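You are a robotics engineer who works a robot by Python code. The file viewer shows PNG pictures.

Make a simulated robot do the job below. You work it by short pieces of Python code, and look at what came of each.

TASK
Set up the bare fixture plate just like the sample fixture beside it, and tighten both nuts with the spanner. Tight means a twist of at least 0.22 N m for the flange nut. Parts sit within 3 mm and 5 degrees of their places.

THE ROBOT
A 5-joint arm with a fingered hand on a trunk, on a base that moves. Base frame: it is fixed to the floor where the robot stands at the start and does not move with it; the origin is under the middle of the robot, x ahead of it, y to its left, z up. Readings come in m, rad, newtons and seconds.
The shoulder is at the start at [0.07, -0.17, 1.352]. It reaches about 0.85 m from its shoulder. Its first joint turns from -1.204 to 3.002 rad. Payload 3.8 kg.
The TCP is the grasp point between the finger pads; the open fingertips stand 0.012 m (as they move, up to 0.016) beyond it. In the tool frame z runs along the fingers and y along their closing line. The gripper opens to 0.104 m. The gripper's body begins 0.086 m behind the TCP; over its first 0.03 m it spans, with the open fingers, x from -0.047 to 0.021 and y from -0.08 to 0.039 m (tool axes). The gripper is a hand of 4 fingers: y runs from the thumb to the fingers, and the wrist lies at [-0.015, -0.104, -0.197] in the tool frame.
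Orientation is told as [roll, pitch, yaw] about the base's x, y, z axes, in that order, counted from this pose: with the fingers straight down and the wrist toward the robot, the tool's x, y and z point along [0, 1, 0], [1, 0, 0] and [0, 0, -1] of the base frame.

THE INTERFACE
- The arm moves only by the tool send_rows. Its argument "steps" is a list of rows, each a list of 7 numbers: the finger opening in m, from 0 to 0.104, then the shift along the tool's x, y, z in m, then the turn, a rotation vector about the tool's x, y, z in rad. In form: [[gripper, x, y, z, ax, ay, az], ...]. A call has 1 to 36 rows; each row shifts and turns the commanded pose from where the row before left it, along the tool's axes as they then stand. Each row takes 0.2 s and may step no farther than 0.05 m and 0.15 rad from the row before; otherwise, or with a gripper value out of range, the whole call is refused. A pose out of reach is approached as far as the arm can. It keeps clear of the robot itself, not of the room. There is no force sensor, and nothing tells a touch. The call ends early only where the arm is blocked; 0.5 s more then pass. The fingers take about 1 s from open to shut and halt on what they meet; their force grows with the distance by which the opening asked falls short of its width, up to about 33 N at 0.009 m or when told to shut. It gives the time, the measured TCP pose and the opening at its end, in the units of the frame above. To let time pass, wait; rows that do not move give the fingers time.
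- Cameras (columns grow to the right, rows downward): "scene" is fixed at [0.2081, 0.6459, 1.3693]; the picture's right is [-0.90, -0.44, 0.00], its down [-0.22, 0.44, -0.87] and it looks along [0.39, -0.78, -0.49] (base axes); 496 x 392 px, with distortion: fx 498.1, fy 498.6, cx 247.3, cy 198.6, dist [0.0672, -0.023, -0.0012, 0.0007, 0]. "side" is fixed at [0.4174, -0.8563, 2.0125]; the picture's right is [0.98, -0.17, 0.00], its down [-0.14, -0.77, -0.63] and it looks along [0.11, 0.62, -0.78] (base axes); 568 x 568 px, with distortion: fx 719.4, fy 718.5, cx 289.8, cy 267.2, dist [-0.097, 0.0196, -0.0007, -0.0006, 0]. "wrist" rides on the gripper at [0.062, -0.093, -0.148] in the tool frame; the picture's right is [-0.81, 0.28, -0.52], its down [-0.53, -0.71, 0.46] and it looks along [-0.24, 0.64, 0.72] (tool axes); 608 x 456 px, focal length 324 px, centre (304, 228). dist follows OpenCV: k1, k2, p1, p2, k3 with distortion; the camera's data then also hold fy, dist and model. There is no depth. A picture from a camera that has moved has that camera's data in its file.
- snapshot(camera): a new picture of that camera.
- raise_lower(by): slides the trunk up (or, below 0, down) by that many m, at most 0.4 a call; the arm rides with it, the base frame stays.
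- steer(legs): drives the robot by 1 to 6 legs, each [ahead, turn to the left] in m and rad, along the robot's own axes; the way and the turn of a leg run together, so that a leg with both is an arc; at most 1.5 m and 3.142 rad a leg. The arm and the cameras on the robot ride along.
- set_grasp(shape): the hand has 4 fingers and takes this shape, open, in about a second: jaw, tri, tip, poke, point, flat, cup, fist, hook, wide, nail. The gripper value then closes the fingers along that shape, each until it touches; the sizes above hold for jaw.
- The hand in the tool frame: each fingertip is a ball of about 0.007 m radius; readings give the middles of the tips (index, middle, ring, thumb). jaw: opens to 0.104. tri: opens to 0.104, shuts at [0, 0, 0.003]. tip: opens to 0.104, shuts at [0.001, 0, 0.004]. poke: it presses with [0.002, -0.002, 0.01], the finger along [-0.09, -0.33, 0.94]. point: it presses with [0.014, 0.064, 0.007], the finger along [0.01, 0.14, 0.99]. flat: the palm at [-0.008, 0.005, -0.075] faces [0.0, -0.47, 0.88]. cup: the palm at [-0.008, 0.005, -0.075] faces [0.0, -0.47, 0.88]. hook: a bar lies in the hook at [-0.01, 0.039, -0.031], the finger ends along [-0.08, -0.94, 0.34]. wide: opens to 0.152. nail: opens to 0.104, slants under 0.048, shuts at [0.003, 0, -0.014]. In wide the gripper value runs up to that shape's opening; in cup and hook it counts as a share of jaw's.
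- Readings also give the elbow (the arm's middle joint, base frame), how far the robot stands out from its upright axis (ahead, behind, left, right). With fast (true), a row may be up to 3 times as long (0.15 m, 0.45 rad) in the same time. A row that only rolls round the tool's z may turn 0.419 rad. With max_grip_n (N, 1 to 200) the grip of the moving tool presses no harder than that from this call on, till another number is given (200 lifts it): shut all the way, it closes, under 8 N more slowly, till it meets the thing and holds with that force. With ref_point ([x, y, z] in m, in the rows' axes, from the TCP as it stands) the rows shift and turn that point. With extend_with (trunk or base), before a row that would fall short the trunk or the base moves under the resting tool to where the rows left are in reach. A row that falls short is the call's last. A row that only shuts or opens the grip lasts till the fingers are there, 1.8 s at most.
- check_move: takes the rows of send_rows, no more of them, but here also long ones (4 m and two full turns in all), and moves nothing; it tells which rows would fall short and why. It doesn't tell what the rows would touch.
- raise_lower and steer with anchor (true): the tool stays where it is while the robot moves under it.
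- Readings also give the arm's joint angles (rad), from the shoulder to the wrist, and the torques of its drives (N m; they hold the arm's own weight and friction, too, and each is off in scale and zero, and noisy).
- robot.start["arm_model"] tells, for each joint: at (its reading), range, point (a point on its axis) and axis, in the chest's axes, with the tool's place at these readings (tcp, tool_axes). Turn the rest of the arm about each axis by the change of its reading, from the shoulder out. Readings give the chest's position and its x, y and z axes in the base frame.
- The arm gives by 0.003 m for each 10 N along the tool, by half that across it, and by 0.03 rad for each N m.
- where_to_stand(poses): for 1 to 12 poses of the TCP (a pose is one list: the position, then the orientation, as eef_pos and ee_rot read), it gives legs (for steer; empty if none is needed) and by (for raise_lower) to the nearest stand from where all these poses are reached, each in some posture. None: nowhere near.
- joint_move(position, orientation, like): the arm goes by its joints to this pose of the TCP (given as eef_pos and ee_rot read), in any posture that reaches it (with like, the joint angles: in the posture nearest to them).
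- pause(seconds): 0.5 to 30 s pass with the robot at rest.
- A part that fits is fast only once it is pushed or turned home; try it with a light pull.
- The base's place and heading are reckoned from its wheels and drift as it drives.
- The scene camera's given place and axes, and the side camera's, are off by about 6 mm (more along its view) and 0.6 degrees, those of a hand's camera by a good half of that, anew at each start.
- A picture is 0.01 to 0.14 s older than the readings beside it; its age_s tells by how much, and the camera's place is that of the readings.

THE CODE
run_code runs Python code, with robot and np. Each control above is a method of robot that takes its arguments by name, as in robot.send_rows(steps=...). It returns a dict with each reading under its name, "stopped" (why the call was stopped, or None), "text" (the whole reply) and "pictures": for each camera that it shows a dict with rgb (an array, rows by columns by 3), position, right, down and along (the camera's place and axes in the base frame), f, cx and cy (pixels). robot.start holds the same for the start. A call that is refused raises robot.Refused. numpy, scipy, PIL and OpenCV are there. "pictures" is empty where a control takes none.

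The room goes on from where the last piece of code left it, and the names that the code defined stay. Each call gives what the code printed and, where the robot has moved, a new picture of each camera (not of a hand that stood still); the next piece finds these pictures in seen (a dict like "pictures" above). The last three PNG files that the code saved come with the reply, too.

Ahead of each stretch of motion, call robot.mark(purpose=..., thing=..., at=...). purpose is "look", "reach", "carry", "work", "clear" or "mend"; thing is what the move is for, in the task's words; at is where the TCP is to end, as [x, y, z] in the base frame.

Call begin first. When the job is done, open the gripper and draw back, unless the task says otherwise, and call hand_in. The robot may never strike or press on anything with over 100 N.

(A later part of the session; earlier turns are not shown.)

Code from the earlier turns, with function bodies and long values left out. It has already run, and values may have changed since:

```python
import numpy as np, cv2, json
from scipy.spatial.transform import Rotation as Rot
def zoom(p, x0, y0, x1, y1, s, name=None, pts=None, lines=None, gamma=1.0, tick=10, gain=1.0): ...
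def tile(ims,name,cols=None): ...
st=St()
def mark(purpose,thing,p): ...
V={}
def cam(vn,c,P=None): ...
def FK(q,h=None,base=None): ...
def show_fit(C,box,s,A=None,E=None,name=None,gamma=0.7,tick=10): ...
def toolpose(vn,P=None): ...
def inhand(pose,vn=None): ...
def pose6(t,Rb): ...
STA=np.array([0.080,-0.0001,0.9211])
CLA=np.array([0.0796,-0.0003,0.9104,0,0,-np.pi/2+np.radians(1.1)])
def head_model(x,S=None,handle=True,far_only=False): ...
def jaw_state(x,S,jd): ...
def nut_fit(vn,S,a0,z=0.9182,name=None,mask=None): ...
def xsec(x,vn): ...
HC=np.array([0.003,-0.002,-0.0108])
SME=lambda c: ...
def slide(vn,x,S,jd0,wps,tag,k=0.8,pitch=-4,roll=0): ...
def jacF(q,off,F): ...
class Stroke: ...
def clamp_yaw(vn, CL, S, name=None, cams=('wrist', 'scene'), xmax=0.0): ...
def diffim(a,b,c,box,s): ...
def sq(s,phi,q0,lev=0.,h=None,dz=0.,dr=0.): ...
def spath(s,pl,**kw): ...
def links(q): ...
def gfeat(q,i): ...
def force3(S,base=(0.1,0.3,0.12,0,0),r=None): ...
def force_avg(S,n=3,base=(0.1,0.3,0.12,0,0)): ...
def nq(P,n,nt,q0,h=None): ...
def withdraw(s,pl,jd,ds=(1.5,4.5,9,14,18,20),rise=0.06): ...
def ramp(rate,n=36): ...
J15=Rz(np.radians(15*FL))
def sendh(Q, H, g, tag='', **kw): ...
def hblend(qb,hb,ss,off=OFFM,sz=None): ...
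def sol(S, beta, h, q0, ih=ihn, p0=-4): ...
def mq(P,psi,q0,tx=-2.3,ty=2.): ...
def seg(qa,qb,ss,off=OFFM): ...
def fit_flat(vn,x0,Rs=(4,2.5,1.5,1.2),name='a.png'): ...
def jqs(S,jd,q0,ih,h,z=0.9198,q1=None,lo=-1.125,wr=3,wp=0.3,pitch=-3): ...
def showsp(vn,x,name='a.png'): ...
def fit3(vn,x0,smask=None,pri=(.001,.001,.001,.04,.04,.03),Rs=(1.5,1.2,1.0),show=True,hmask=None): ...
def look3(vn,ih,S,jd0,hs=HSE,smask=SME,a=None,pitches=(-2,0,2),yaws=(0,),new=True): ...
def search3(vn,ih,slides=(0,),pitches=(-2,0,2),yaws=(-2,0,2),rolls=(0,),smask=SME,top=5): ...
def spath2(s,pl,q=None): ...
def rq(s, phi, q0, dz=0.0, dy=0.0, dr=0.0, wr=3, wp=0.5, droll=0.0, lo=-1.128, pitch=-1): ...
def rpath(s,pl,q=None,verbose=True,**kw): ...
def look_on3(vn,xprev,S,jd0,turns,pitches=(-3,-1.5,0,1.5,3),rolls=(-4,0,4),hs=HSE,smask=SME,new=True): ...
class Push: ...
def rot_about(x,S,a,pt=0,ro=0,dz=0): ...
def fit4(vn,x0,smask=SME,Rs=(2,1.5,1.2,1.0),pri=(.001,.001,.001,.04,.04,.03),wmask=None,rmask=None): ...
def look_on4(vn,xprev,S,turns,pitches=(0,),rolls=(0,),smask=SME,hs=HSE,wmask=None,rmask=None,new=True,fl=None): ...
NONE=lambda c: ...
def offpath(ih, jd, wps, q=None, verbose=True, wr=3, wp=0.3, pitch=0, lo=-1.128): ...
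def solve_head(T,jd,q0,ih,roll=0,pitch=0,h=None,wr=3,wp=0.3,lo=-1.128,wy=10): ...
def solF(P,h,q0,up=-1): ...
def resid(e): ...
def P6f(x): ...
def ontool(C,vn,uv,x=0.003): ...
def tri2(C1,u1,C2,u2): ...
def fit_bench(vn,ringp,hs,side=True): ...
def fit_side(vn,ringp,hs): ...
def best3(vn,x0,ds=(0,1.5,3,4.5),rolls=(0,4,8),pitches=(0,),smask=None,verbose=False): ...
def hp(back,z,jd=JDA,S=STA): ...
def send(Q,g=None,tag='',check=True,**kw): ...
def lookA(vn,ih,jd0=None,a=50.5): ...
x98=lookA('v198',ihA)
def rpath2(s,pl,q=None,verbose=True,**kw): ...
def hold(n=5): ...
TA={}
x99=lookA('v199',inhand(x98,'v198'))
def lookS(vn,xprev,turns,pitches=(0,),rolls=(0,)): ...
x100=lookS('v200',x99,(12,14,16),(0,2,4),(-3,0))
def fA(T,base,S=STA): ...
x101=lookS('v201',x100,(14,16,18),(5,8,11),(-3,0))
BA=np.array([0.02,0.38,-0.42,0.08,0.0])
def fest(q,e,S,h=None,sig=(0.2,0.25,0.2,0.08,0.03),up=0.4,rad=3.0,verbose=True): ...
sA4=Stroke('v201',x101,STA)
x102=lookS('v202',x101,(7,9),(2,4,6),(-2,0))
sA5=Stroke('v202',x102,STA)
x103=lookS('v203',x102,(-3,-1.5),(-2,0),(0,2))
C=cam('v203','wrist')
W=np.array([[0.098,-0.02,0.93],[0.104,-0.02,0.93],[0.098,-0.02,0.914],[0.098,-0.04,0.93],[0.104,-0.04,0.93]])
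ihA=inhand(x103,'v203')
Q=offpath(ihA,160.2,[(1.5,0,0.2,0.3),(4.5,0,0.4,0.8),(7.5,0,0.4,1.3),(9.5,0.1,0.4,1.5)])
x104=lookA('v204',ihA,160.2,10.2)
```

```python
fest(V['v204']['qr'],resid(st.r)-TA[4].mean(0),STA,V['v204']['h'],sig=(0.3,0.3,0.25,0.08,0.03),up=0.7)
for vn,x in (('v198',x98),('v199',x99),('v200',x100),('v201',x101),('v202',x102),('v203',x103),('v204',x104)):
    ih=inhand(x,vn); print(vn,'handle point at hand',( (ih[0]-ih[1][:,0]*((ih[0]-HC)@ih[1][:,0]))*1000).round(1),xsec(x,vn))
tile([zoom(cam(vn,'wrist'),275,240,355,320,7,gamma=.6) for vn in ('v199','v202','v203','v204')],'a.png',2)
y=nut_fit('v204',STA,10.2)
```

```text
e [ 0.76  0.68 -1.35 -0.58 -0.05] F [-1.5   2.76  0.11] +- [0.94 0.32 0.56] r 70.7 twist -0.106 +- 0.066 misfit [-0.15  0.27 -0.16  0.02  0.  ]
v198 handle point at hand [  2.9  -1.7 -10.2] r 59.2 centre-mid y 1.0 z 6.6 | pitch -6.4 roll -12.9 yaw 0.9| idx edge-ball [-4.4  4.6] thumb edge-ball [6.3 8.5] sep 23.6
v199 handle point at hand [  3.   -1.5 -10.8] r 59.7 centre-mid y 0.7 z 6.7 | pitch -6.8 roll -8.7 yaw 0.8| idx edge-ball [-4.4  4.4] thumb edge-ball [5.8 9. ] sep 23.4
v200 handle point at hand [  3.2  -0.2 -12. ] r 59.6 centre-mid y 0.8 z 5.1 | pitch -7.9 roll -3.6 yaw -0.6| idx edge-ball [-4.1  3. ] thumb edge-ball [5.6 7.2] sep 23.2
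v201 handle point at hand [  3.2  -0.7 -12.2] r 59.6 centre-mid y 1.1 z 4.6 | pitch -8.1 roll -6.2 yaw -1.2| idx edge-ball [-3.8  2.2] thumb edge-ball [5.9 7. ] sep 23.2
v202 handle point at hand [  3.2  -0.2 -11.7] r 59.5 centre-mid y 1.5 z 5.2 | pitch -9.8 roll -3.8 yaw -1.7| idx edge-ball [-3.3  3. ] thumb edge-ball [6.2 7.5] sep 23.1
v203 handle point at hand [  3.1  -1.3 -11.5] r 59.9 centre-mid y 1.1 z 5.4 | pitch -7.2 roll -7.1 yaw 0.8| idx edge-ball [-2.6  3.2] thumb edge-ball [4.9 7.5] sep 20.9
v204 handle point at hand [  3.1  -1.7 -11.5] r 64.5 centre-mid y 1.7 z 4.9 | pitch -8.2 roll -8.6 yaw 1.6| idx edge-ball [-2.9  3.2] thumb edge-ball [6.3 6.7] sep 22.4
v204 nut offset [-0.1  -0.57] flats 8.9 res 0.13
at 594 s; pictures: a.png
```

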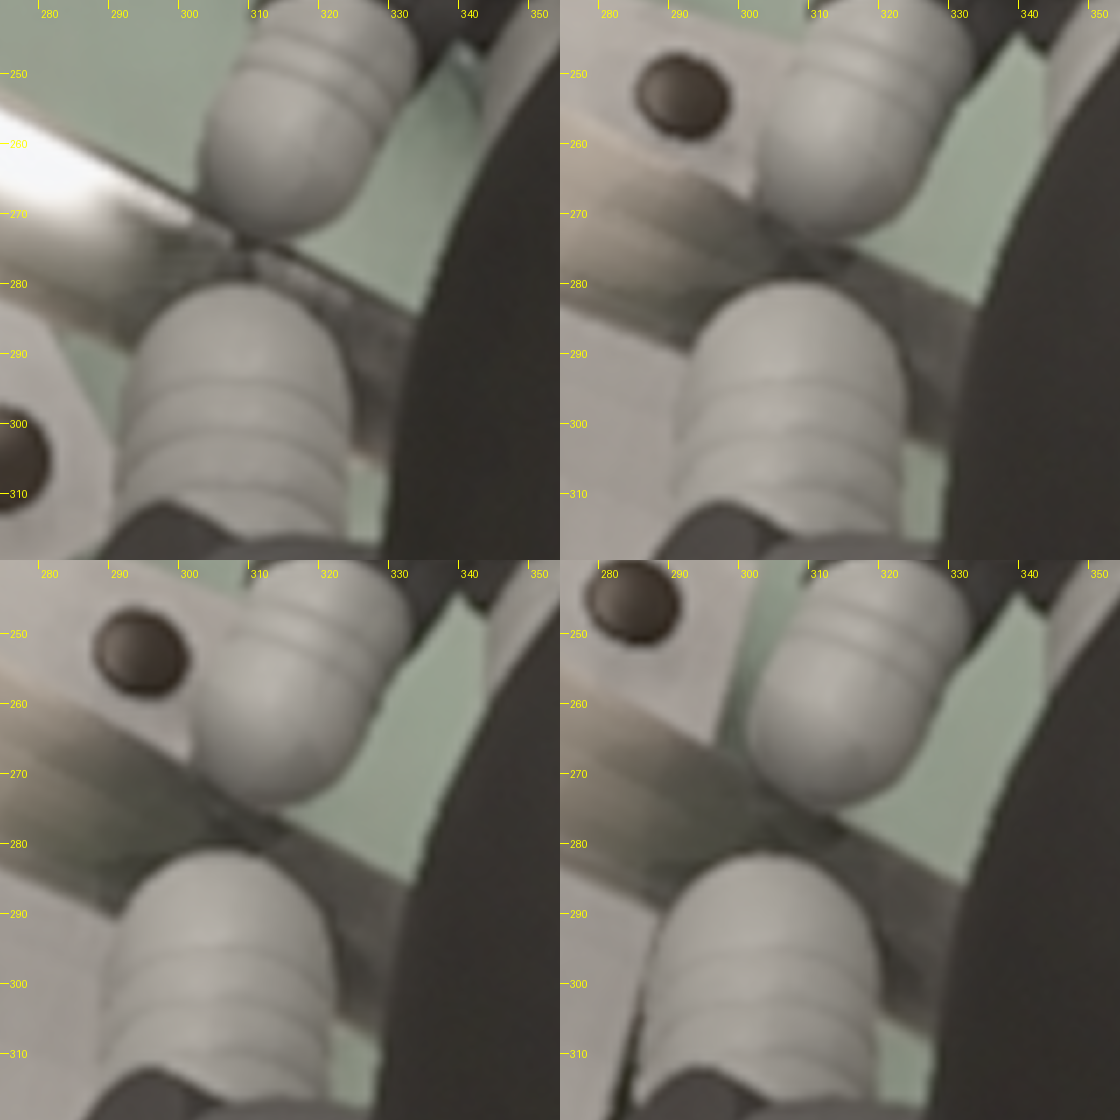

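```python
def offp(ih,jd,wps,q=None,verbose=True,wr=3,wp=0.3,pitch=0,lo=-1.128,h=None):
    # head centre moved from where it is commanded now: (back mm, left mm, up mm, yaw change, roll change)
    q=st.q if q is None else q; p,R=FK(q); t0=p+R@ih[0]; M0=R@ih[1]@J15; y0=np.degrees(np.arctan2(M0[1,0],M0[0,0])); r0=np.degrees(np.arcsin(M0[2,1])); e=np.array([np.cos(np.radians(jd)),np.sin(np.radians(jd)),0]); l=np.array([-e[1],e[0],0]); Q=[]
    for b,la,u,dy,dr in wps:
        q,a=solve_head(t0-e*b/1000+l*la/1000+[0,0,u/1000],y0+dy,q,ih,r0+dr,pitch,wr=wr,wp=wp,lo=lo); Q.append(q)
        if verbose: print((b,la,u,dy,dr),q.round(3),a.round(1))
    return np.array(Q)
ihA=inhand(x104,'v204')
Q=offp(ihA,158.9,[(0,0,0,-0.6,1),(2,0,0.1,-0.8,2),(5,0,0.3,-0.8,2.5)])
send(Q,0.0,tag='A slide back'); print(st.r['fingertips'][0],st.r['fingertips'][3],resid(st.r).round(2))
x105=lookA('v205',ihA,158.9,8.9)
```

```text
(0, 0, 0, -0.6, 1) [-0.89   2.017  1.511  0.593  1.653] [ 0.   5.1 -4.6]
(2, 0, 0.1, -0.8, 2) [-0.901  2.032  1.498  0.604  1.668] [ 0.   5.1 -3.6]
(5, 0, 0.3, -0.8, 2.5) [-0.907  2.04   1.485  0.614  1.673] [ 0.   4.9 -3.1]
[A slide back] t=595.2 stop=None eef=[0.571, 0.2635, 0.9027] open=0.0062 dq=[-0.0008 -0.0014  0.0001  0.0022 -0.0006] chest=[0.0158, 0.0053, 1.2327] odo=[0.0198, 0.0047, 1.198]
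   reached-planned mm [-0.8 -0.5 -0.4]
[0.0043, 0.0091, -0.0133] [0.0036, -0.0141, -0.0144] [-0.42  0.5  -0.94 -0.45 -0.02]
D [ 0.0002  0.0006  0.0007  0.0008 -0.0014 -0.0009]
rigid : back 10.0 lat(centre) 0.0 lat(tips) 0.0 | yaw err -0.0 pitch 5.0 roll -3.1 | tip bottoms 913.7 914.4 centre bottom 913.1
res 0.26 n 313 r 65.7 centre-mid y 1.2 z 4.9 | pitch -8.1 roll -10.9 yaw 1.8| idx edge-ball [-3.9  3.1] thumb edge-ball [6.4 6.7] sep 23.2
fitted: back 8.5 lat(centre) 0.2 lat(tips) 0.1 | yaw err -0.2 pitch 5.6 roll -5.3 | tip bottoms 913.9 915.2 centre bottom 913.6
at 595 s; pictures: scene, wrist, side, a.png
```

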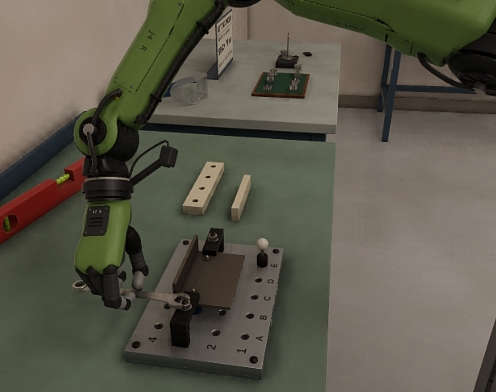

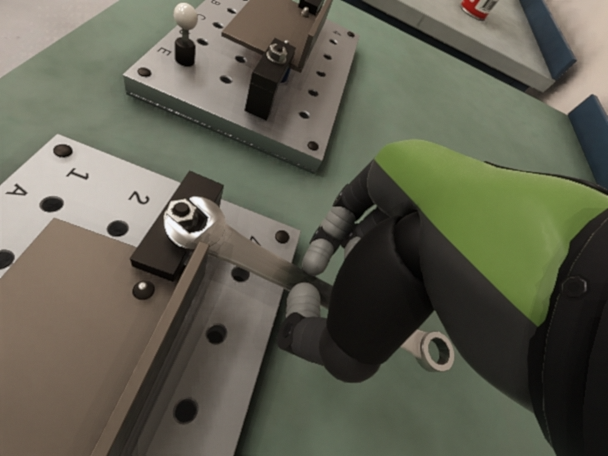

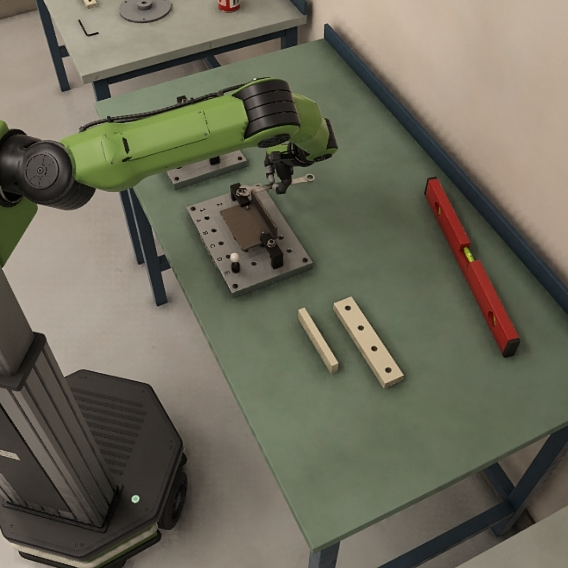

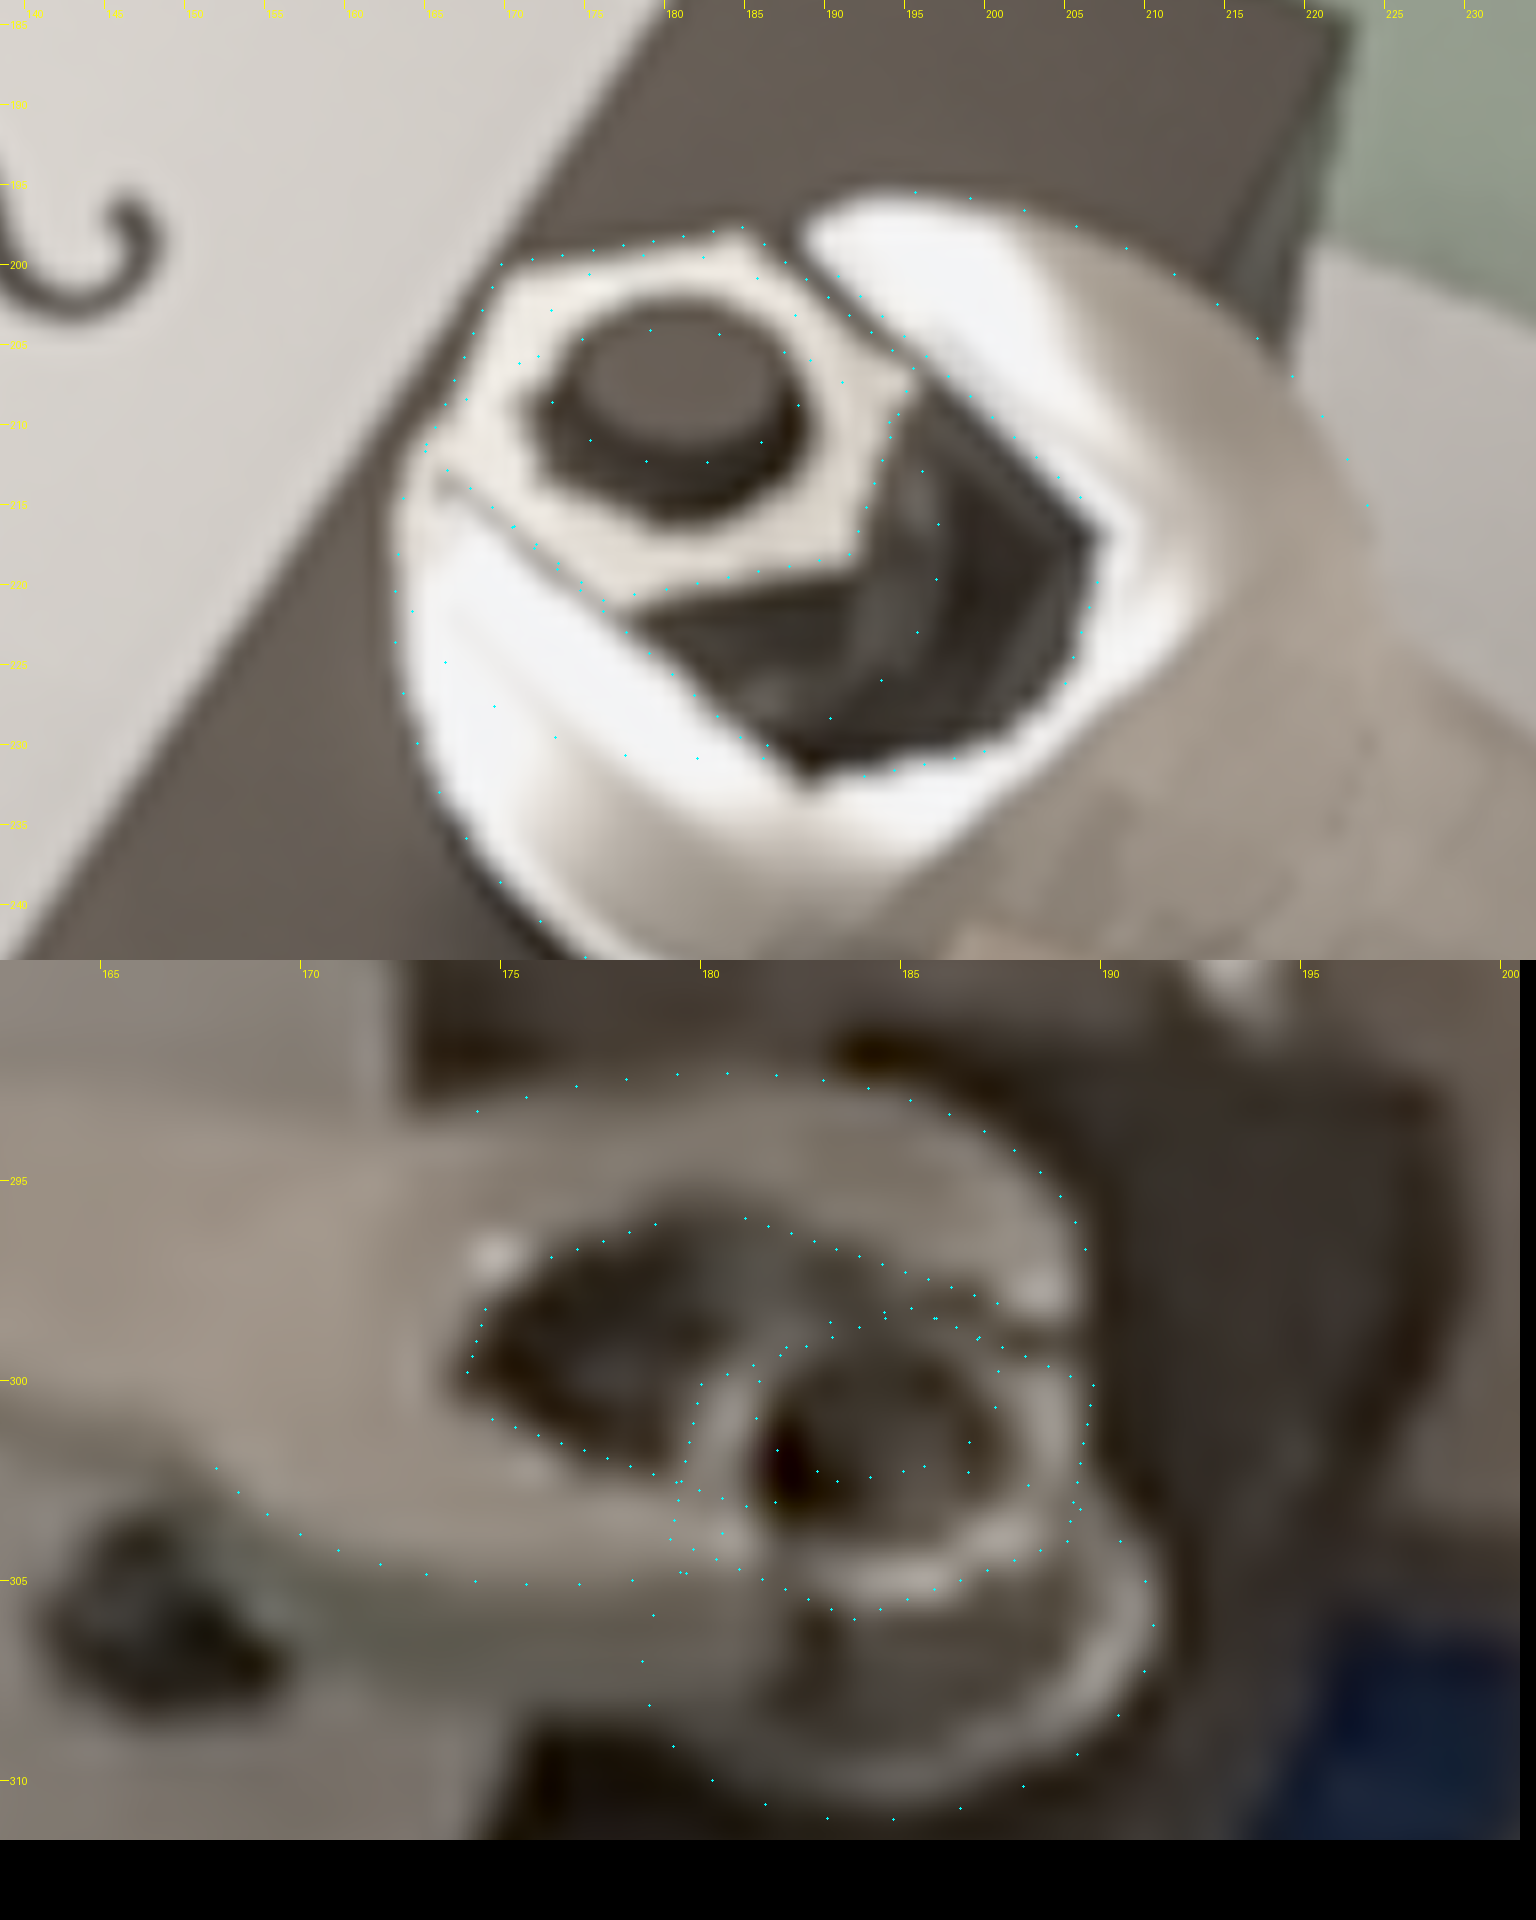

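```python
ihA=inhand(x105,'v205')
def wp_about(b,dy,b0=8.5,piv=3.8):
    a=np.radians(dy); return (piv+(b-piv)*np.cos(a)-b0,-(b-piv)*np.sin(a))
Q=offp(ihA,158.9,[wp_about(b,dy)+(u,dy,dr) for b,dy,u,dr in ((10.5,0,0.2,0),(13,0.6,0.5,0),(15.2,3,0.8,0),(17.5,9,1.2,0))])
send(Q,0.0,tag='A off'); print(st.r['fingertips'][0],st.r['fingertips'][3],resid(st.r).round(2))
x106=lookA('v206',ihA,167.9,8.9)
```

```text
(np.float64(2.0), np.float64(-0.0), 0.2, 0, 0) [-0.908  2.041  1.479  0.617  1.671] [ 0.   5.4 -5.3]
(np.float64(4.49949555816271), np.float64(-0.09634041386946128), 0.5, 0.6, 0) [-0.91   2.047  1.471  0.623  1.663] [ 0.   4.9 -5.3]
(np.float64(6.68437669620214), np.float64(-0.5966299011695596), 0.8, 3, 0) [-0.915  2.069  1.464  0.629  1.633] [ 0.   3.4 -5.3]
(np.float64(8.831330266153387), np.float64(-2.1431521710511627), 1.2, 9, 0) [-0.924  2.119  1.46   0.637  1.558] [ 0.   0.2 -5.3]
[A off] t=596.4 stop=None eef=[0.5764, 0.2739, 0.9097] open=0.0061 dq=[-0.0062 -0.0015  0.0044 -0.0121 -0.0005] chest=[0.0149, 0.0044, 1.2371] odo=[0.0198, 0.0046, 1.198]
   reached-planned mm [-0.7 -1.4  0.9]
[0.003, 0.0084, -0.0128] [0.0022, -0.0139, -0.0139] [ 1.65  1.09 -1.73 -0.61 -0.02]
D [-0.0012 -0.0001 -0.0003 -0.0002  0.0005 -0.0035]
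rigid : back 16.6 lat(centre) 2.1 lat(tips) 2.0 | yaw err -0.7 pitch 0.0 roll -5.1 | tip bottoms 914.2 915.4 centre bottom 914.8
res 0.22 n 313 r 70.3 centre-mid y 1.8 z 4.8 | pitch -7.0 roll -11.3 yaw 3.4| idx edge-ball [-2.9  3. ] thumb edge-ball [6.5 6.7] sep 22.3
fitted: back 12.8 lat(centre) 0.6 lat(tips) 0.1 | yaw err -2.4 pitch 0.9 roll -4.9 | tip bottoms 914.8 916.0 centre bottom 915.2
at 596 s; pictures: scene, wrist, side, a.png
```

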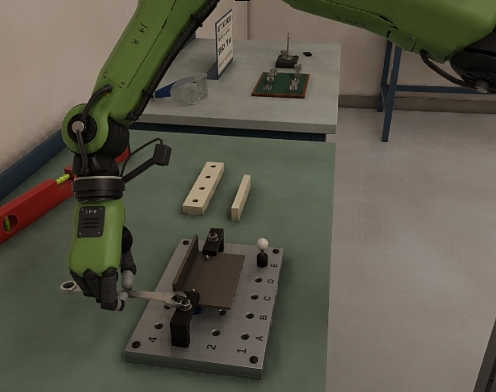

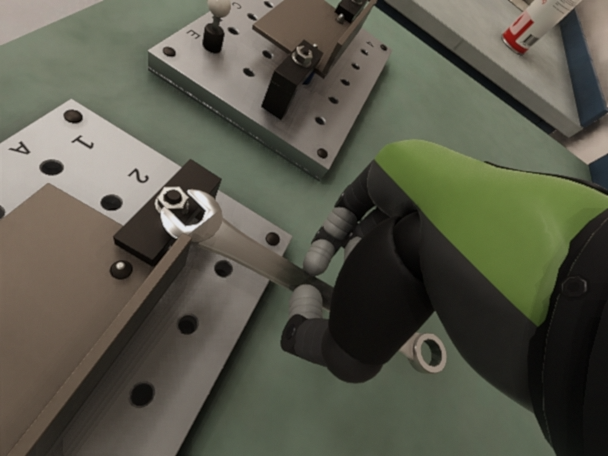

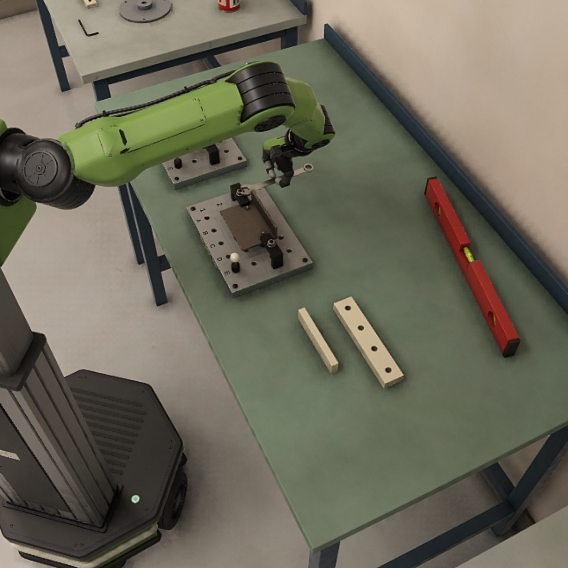

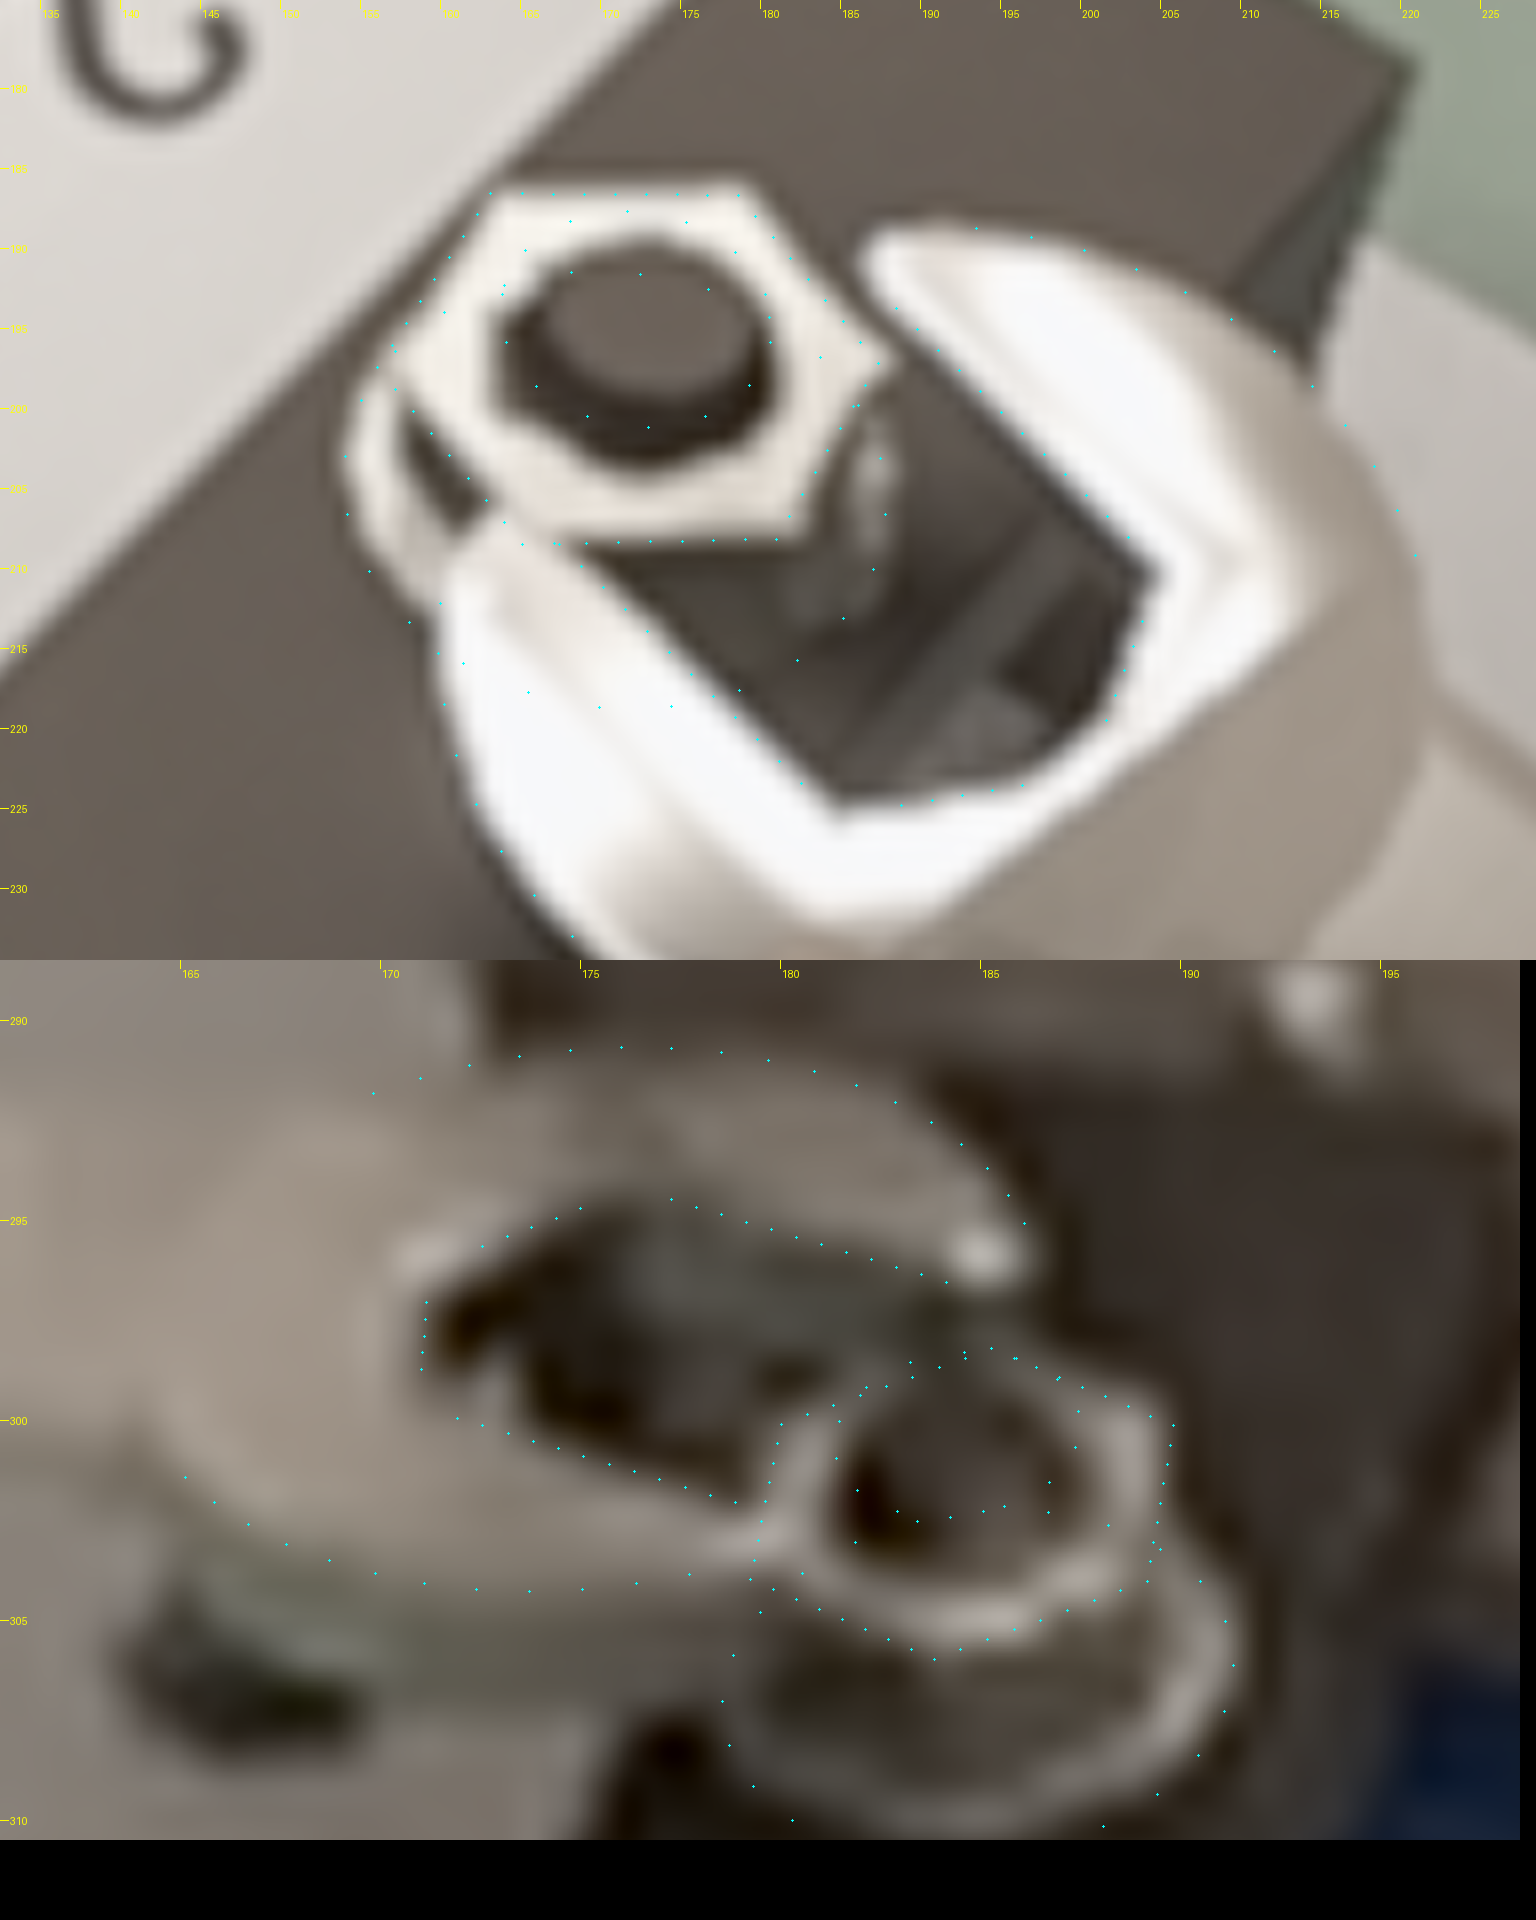

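```python
y=nut_fit('v206',STA,8.9)
ih5=inhand(x105,'v205'); ih6=inhand(x106,'v206')
def ihmix(ih,dyaw=0,dpitch=0,droll=0,dr=0,dy=0):
    D=Rot.from_euler('xyz',[droll,dpitch,dyaw],degrees=True).as_matrix(); return np.array(HC)+D@(ih[0]+ih[1][:,0]*dr/1000-HC)+[0,dy/1000,0],D@ih[1]
ihR=ihmix(ih6,dyaw=-2.0,dr=-0.7); p,R=toolpose('v206'); xR=pose6(p+R@ihR[0],R@ihR[1]); print(xsec(xR,'v206')); print(jaw_state(xR,STA,158.9)); print(jaw_state(x106,STA,158.9))
mark('mend','spanner jaw off the nut at A3',FK(st.q)[0]+[0.003,-0.005,0])
ihA=slide('v206',xR,STA,158.9,[(12.3,915.4,0.3,4.5),(13.0,915.4,0,2.5),(14.8,915.4,0,2.3),(16.6,915.5,-0.1,3.5)],'A off',k=0.5,roll=-5); print(resid(st.r).round(2))
x107=lookA('v207',ihA,158.9,8.9)
```

```text
v206 nut offset [0.03 0.22] flats 13.3 res 0.22
r 69.7 centre-mid y 1.8 z 4.8 | pitch -7.0 roll -11.3 yaw 1.4| idx edge-ball [-2.9  3. ] thumb edge-ball [6.5 6.7] sep 22.3
back 14.3 lat(centre) 0.5 lat(tips) 2.0 | yaw err 8.6 pitch 1.2 roll -5.1 | tip bottoms 915.1 916.3 centre bottom 915.5
back 12.8 lat(centre) -1.4 lat(tips) -0.3 | yaw err 6.6 pitch 0.9 roll -4.9 | tip bottoms 914.8 916.0 centre bottom 915.2
    back 12.4 lat(centre) -0.4 lat(tips) 0.4 | yaw err 4.5 pitch 3.1 roll -5.0 | tip bottoms 914.8 916.0 centre bottom 914.8
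    back 13.1 lat(centre) -0.3 lat(tips) 0.1 | yaw err 2.5 pitch 4.0 roll -5.0 | tip bottoms 914.8 916.0 centre bottom 914.7
    back 14.9 lat(centre) -0.3 lat(tips) 0.1 | yaw err 2.3 pitch 4.0 roll -5.0 | tip bottoms 914.8 916.0 centre bottom 914.7
    back 16.7 lat(centre) -0.6 lat(tips) 0.0 | yaw err 3.5 pitch 3.2 roll -5.0 | tip bottoms 914.9 916.1 centre bottom 914.9
[A off] t=597.5 stop=None eef=[0.5812, 0.2698, 0.9071] open=0.0068 dq=[ 0.0027  0.004  -0.0015  0.009   0.0068] chest=[0.0149, 0.0037, 1.2345] odo=[0.0198, 0.0046, 1.198]
   reached-planned mm [-0.8  1.5 -0.3]
[0.003, 0.0102, -0.0132] [0.0027, -0.0141, -0.0142] 0.0068 [10.65  8.12 -4.11 -0.5  -0.07]
[-0.    0.29 -1.86 -0.67 -0.12]
D [ 0.     -0.0001 -0.0006 -0.0004 -0.0003 -0.0043]
rigid : back 16.5 lat(centre) -1.8 lat(tips) -1.2 | yaw err 3.3 pitch 3.5 roll -4.9 | tip bottoms 915.1 916.2 centre bottom 915.1
res 0.21 n 313 r 72.1 centre-mid y 1.3 z 4.9 | pitch -8.0 roll -9.5 yaw 1.4| idx edge-ball [-4.4  3.4] thumb edge-ball [6.9 6.5] sep 24.3
fitted: back 13.9 lat(centre) -1.0 lat(tips) -0.4 | yaw err 3.4 pitch 2.2 roll -3.5 | tip bottoms 914.2 915.0 centre bottom 914.2
at 598 s; pictures: scene, wrist, side, a.png
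```

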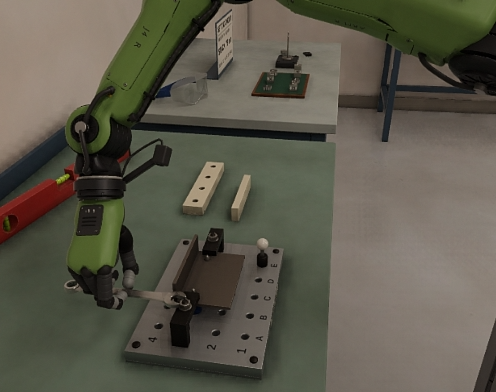

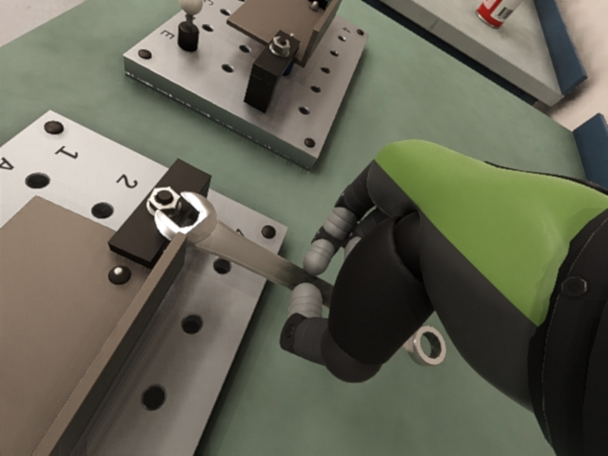

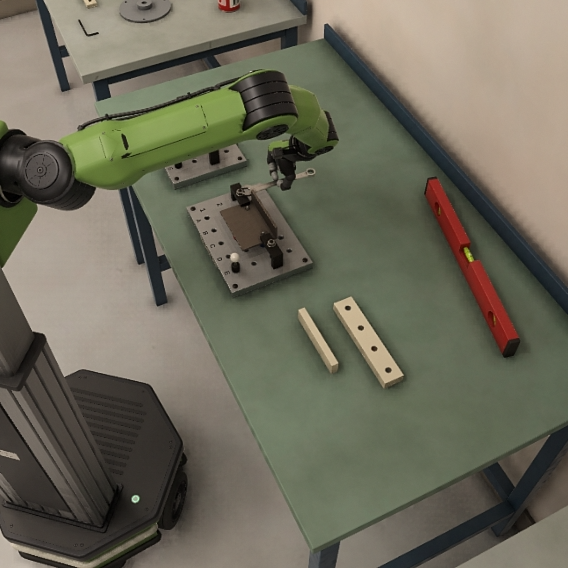

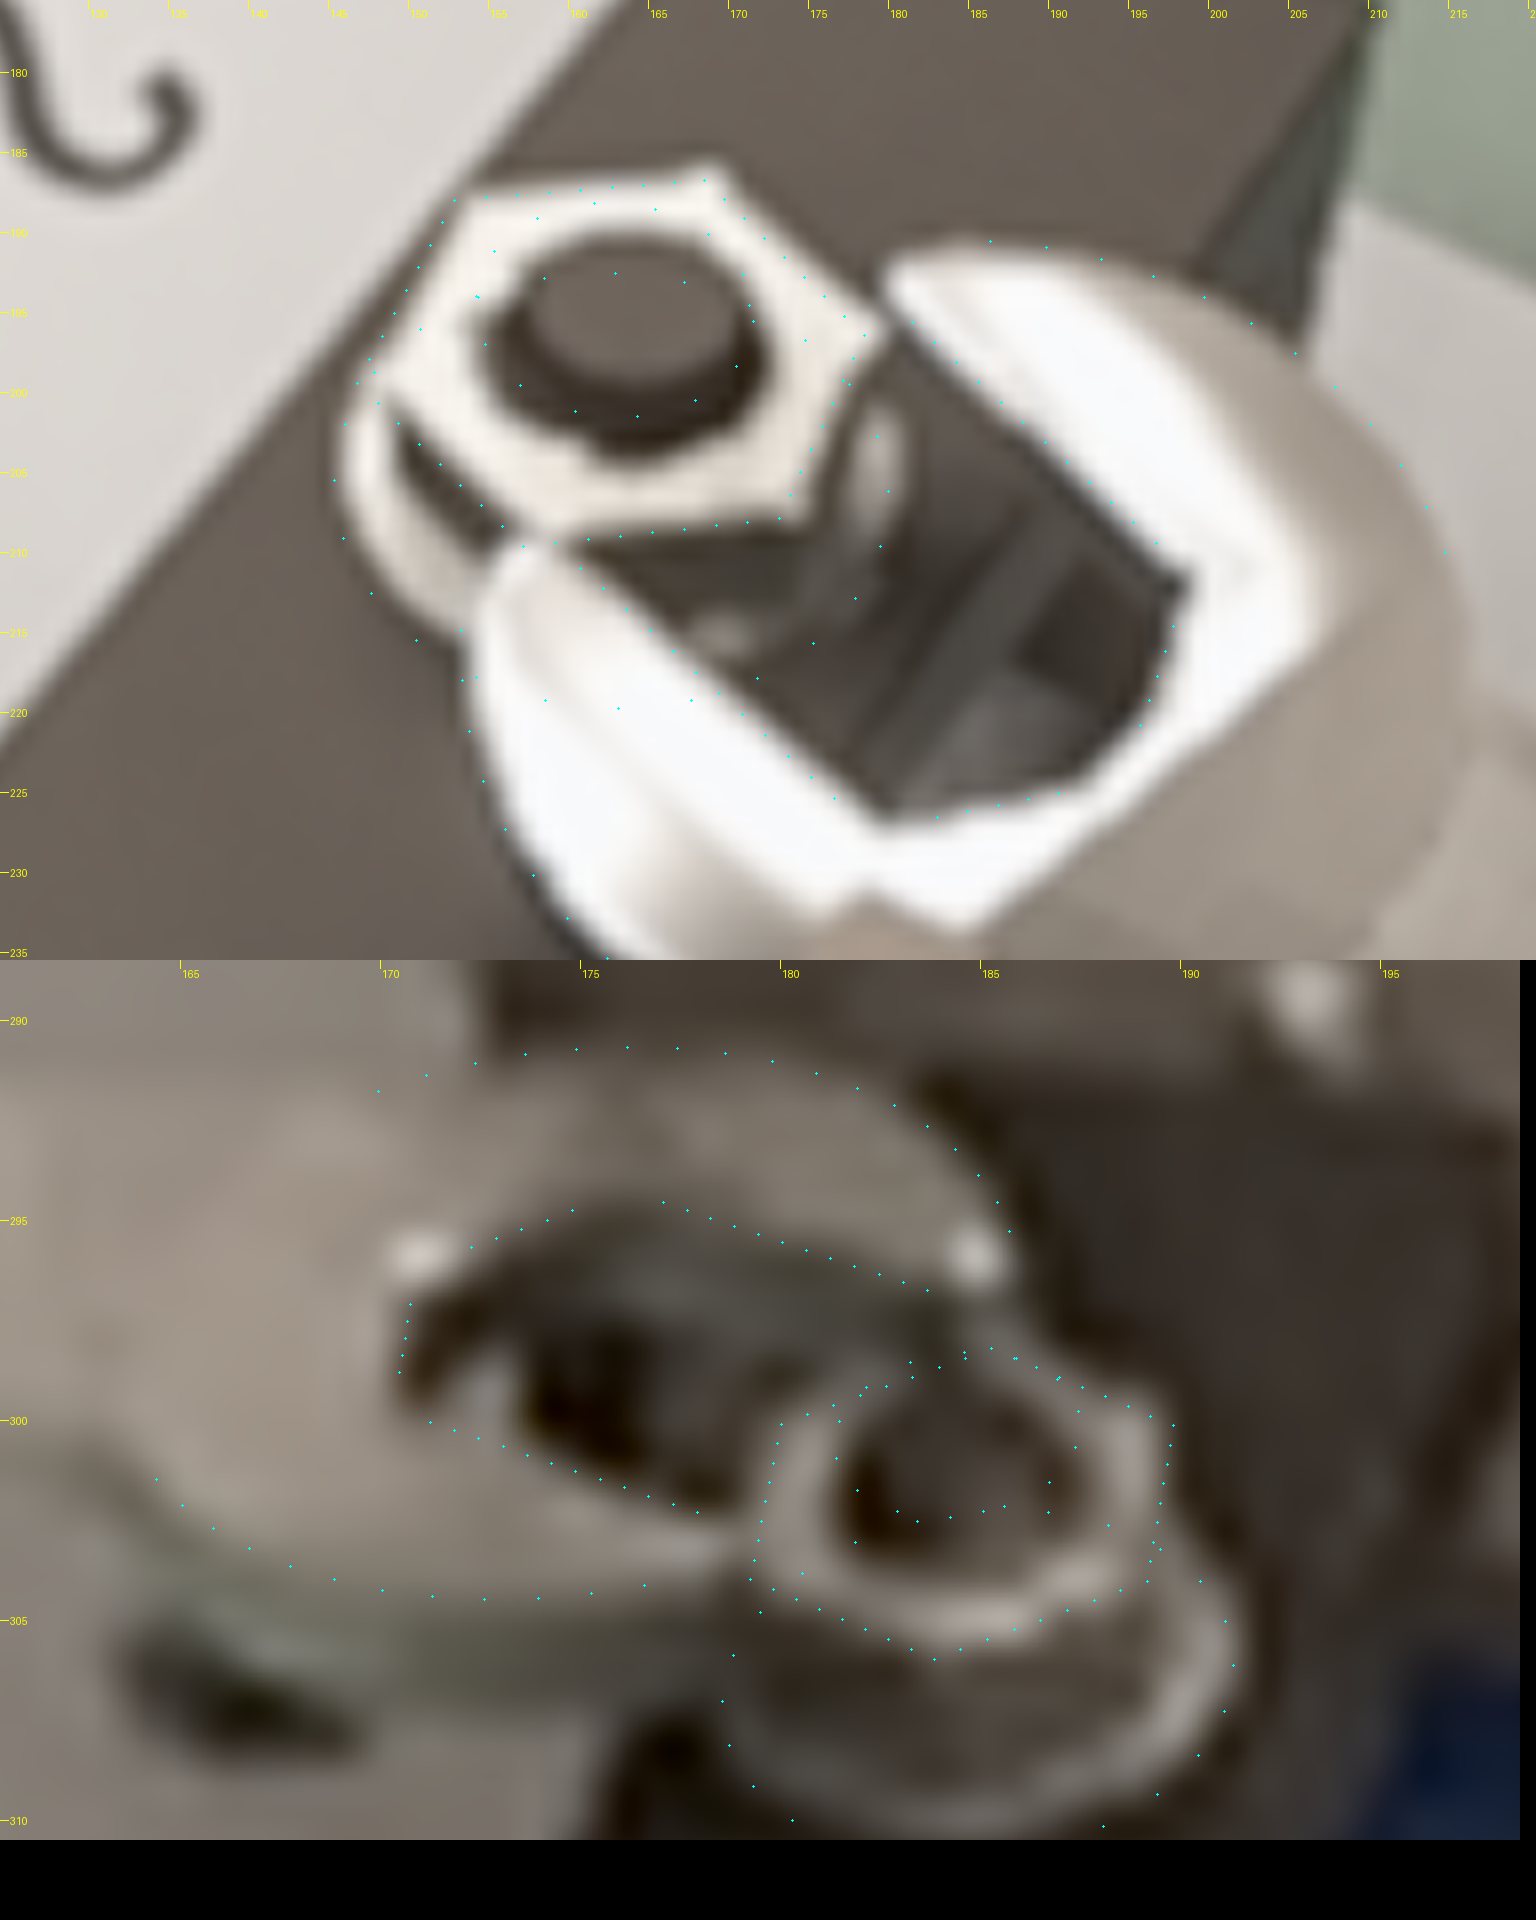

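```python
fest(V['v207']['qr'],resid(st.r)-TA[4].mean(0),STA,V['v207']['h'],sig=(0.3,0.3,0.25,0.08,0.03),up=0.7)
ims=[]
for vn,x in (('v206',x106),('v207',x107)):
    C=cam(vn,'wrist'); W=np.array([[0.098,-0.0196,z] for z in (0.93,0.925,0.92,0.915,0.91)]+[[0.1025,-0.0196,0.93]]); A=np.vstack([W,head_model(x,handle=False)[0]])
    ims.append(show_fit(C,(150,205,214,269),13,A,gamma=.8,tick=5))
tile(ims,'a.png')
tile([zoom(cam(vn,'scene'),150,272,194,312,18,gamma=.7) for vn in ('v191','v207')],'b.png')
print(x107[:3],x106[:3])
```

```text
e [-0.12  0.26 -1.67 -0.64 -0.11] F [ 0.95  3.3  -0.2 ] +- [0.9  0.31 0.55] r 85.9 twist 0.082 +- 0.077 misfit [-0.36  0.46 -0.18  0.01  0.  ]
[ 0.0934 -0.0044  0.9199] [ 0.0924 -0.0037  0.9209]
at 598 s; pictures: a.png, b.png
```

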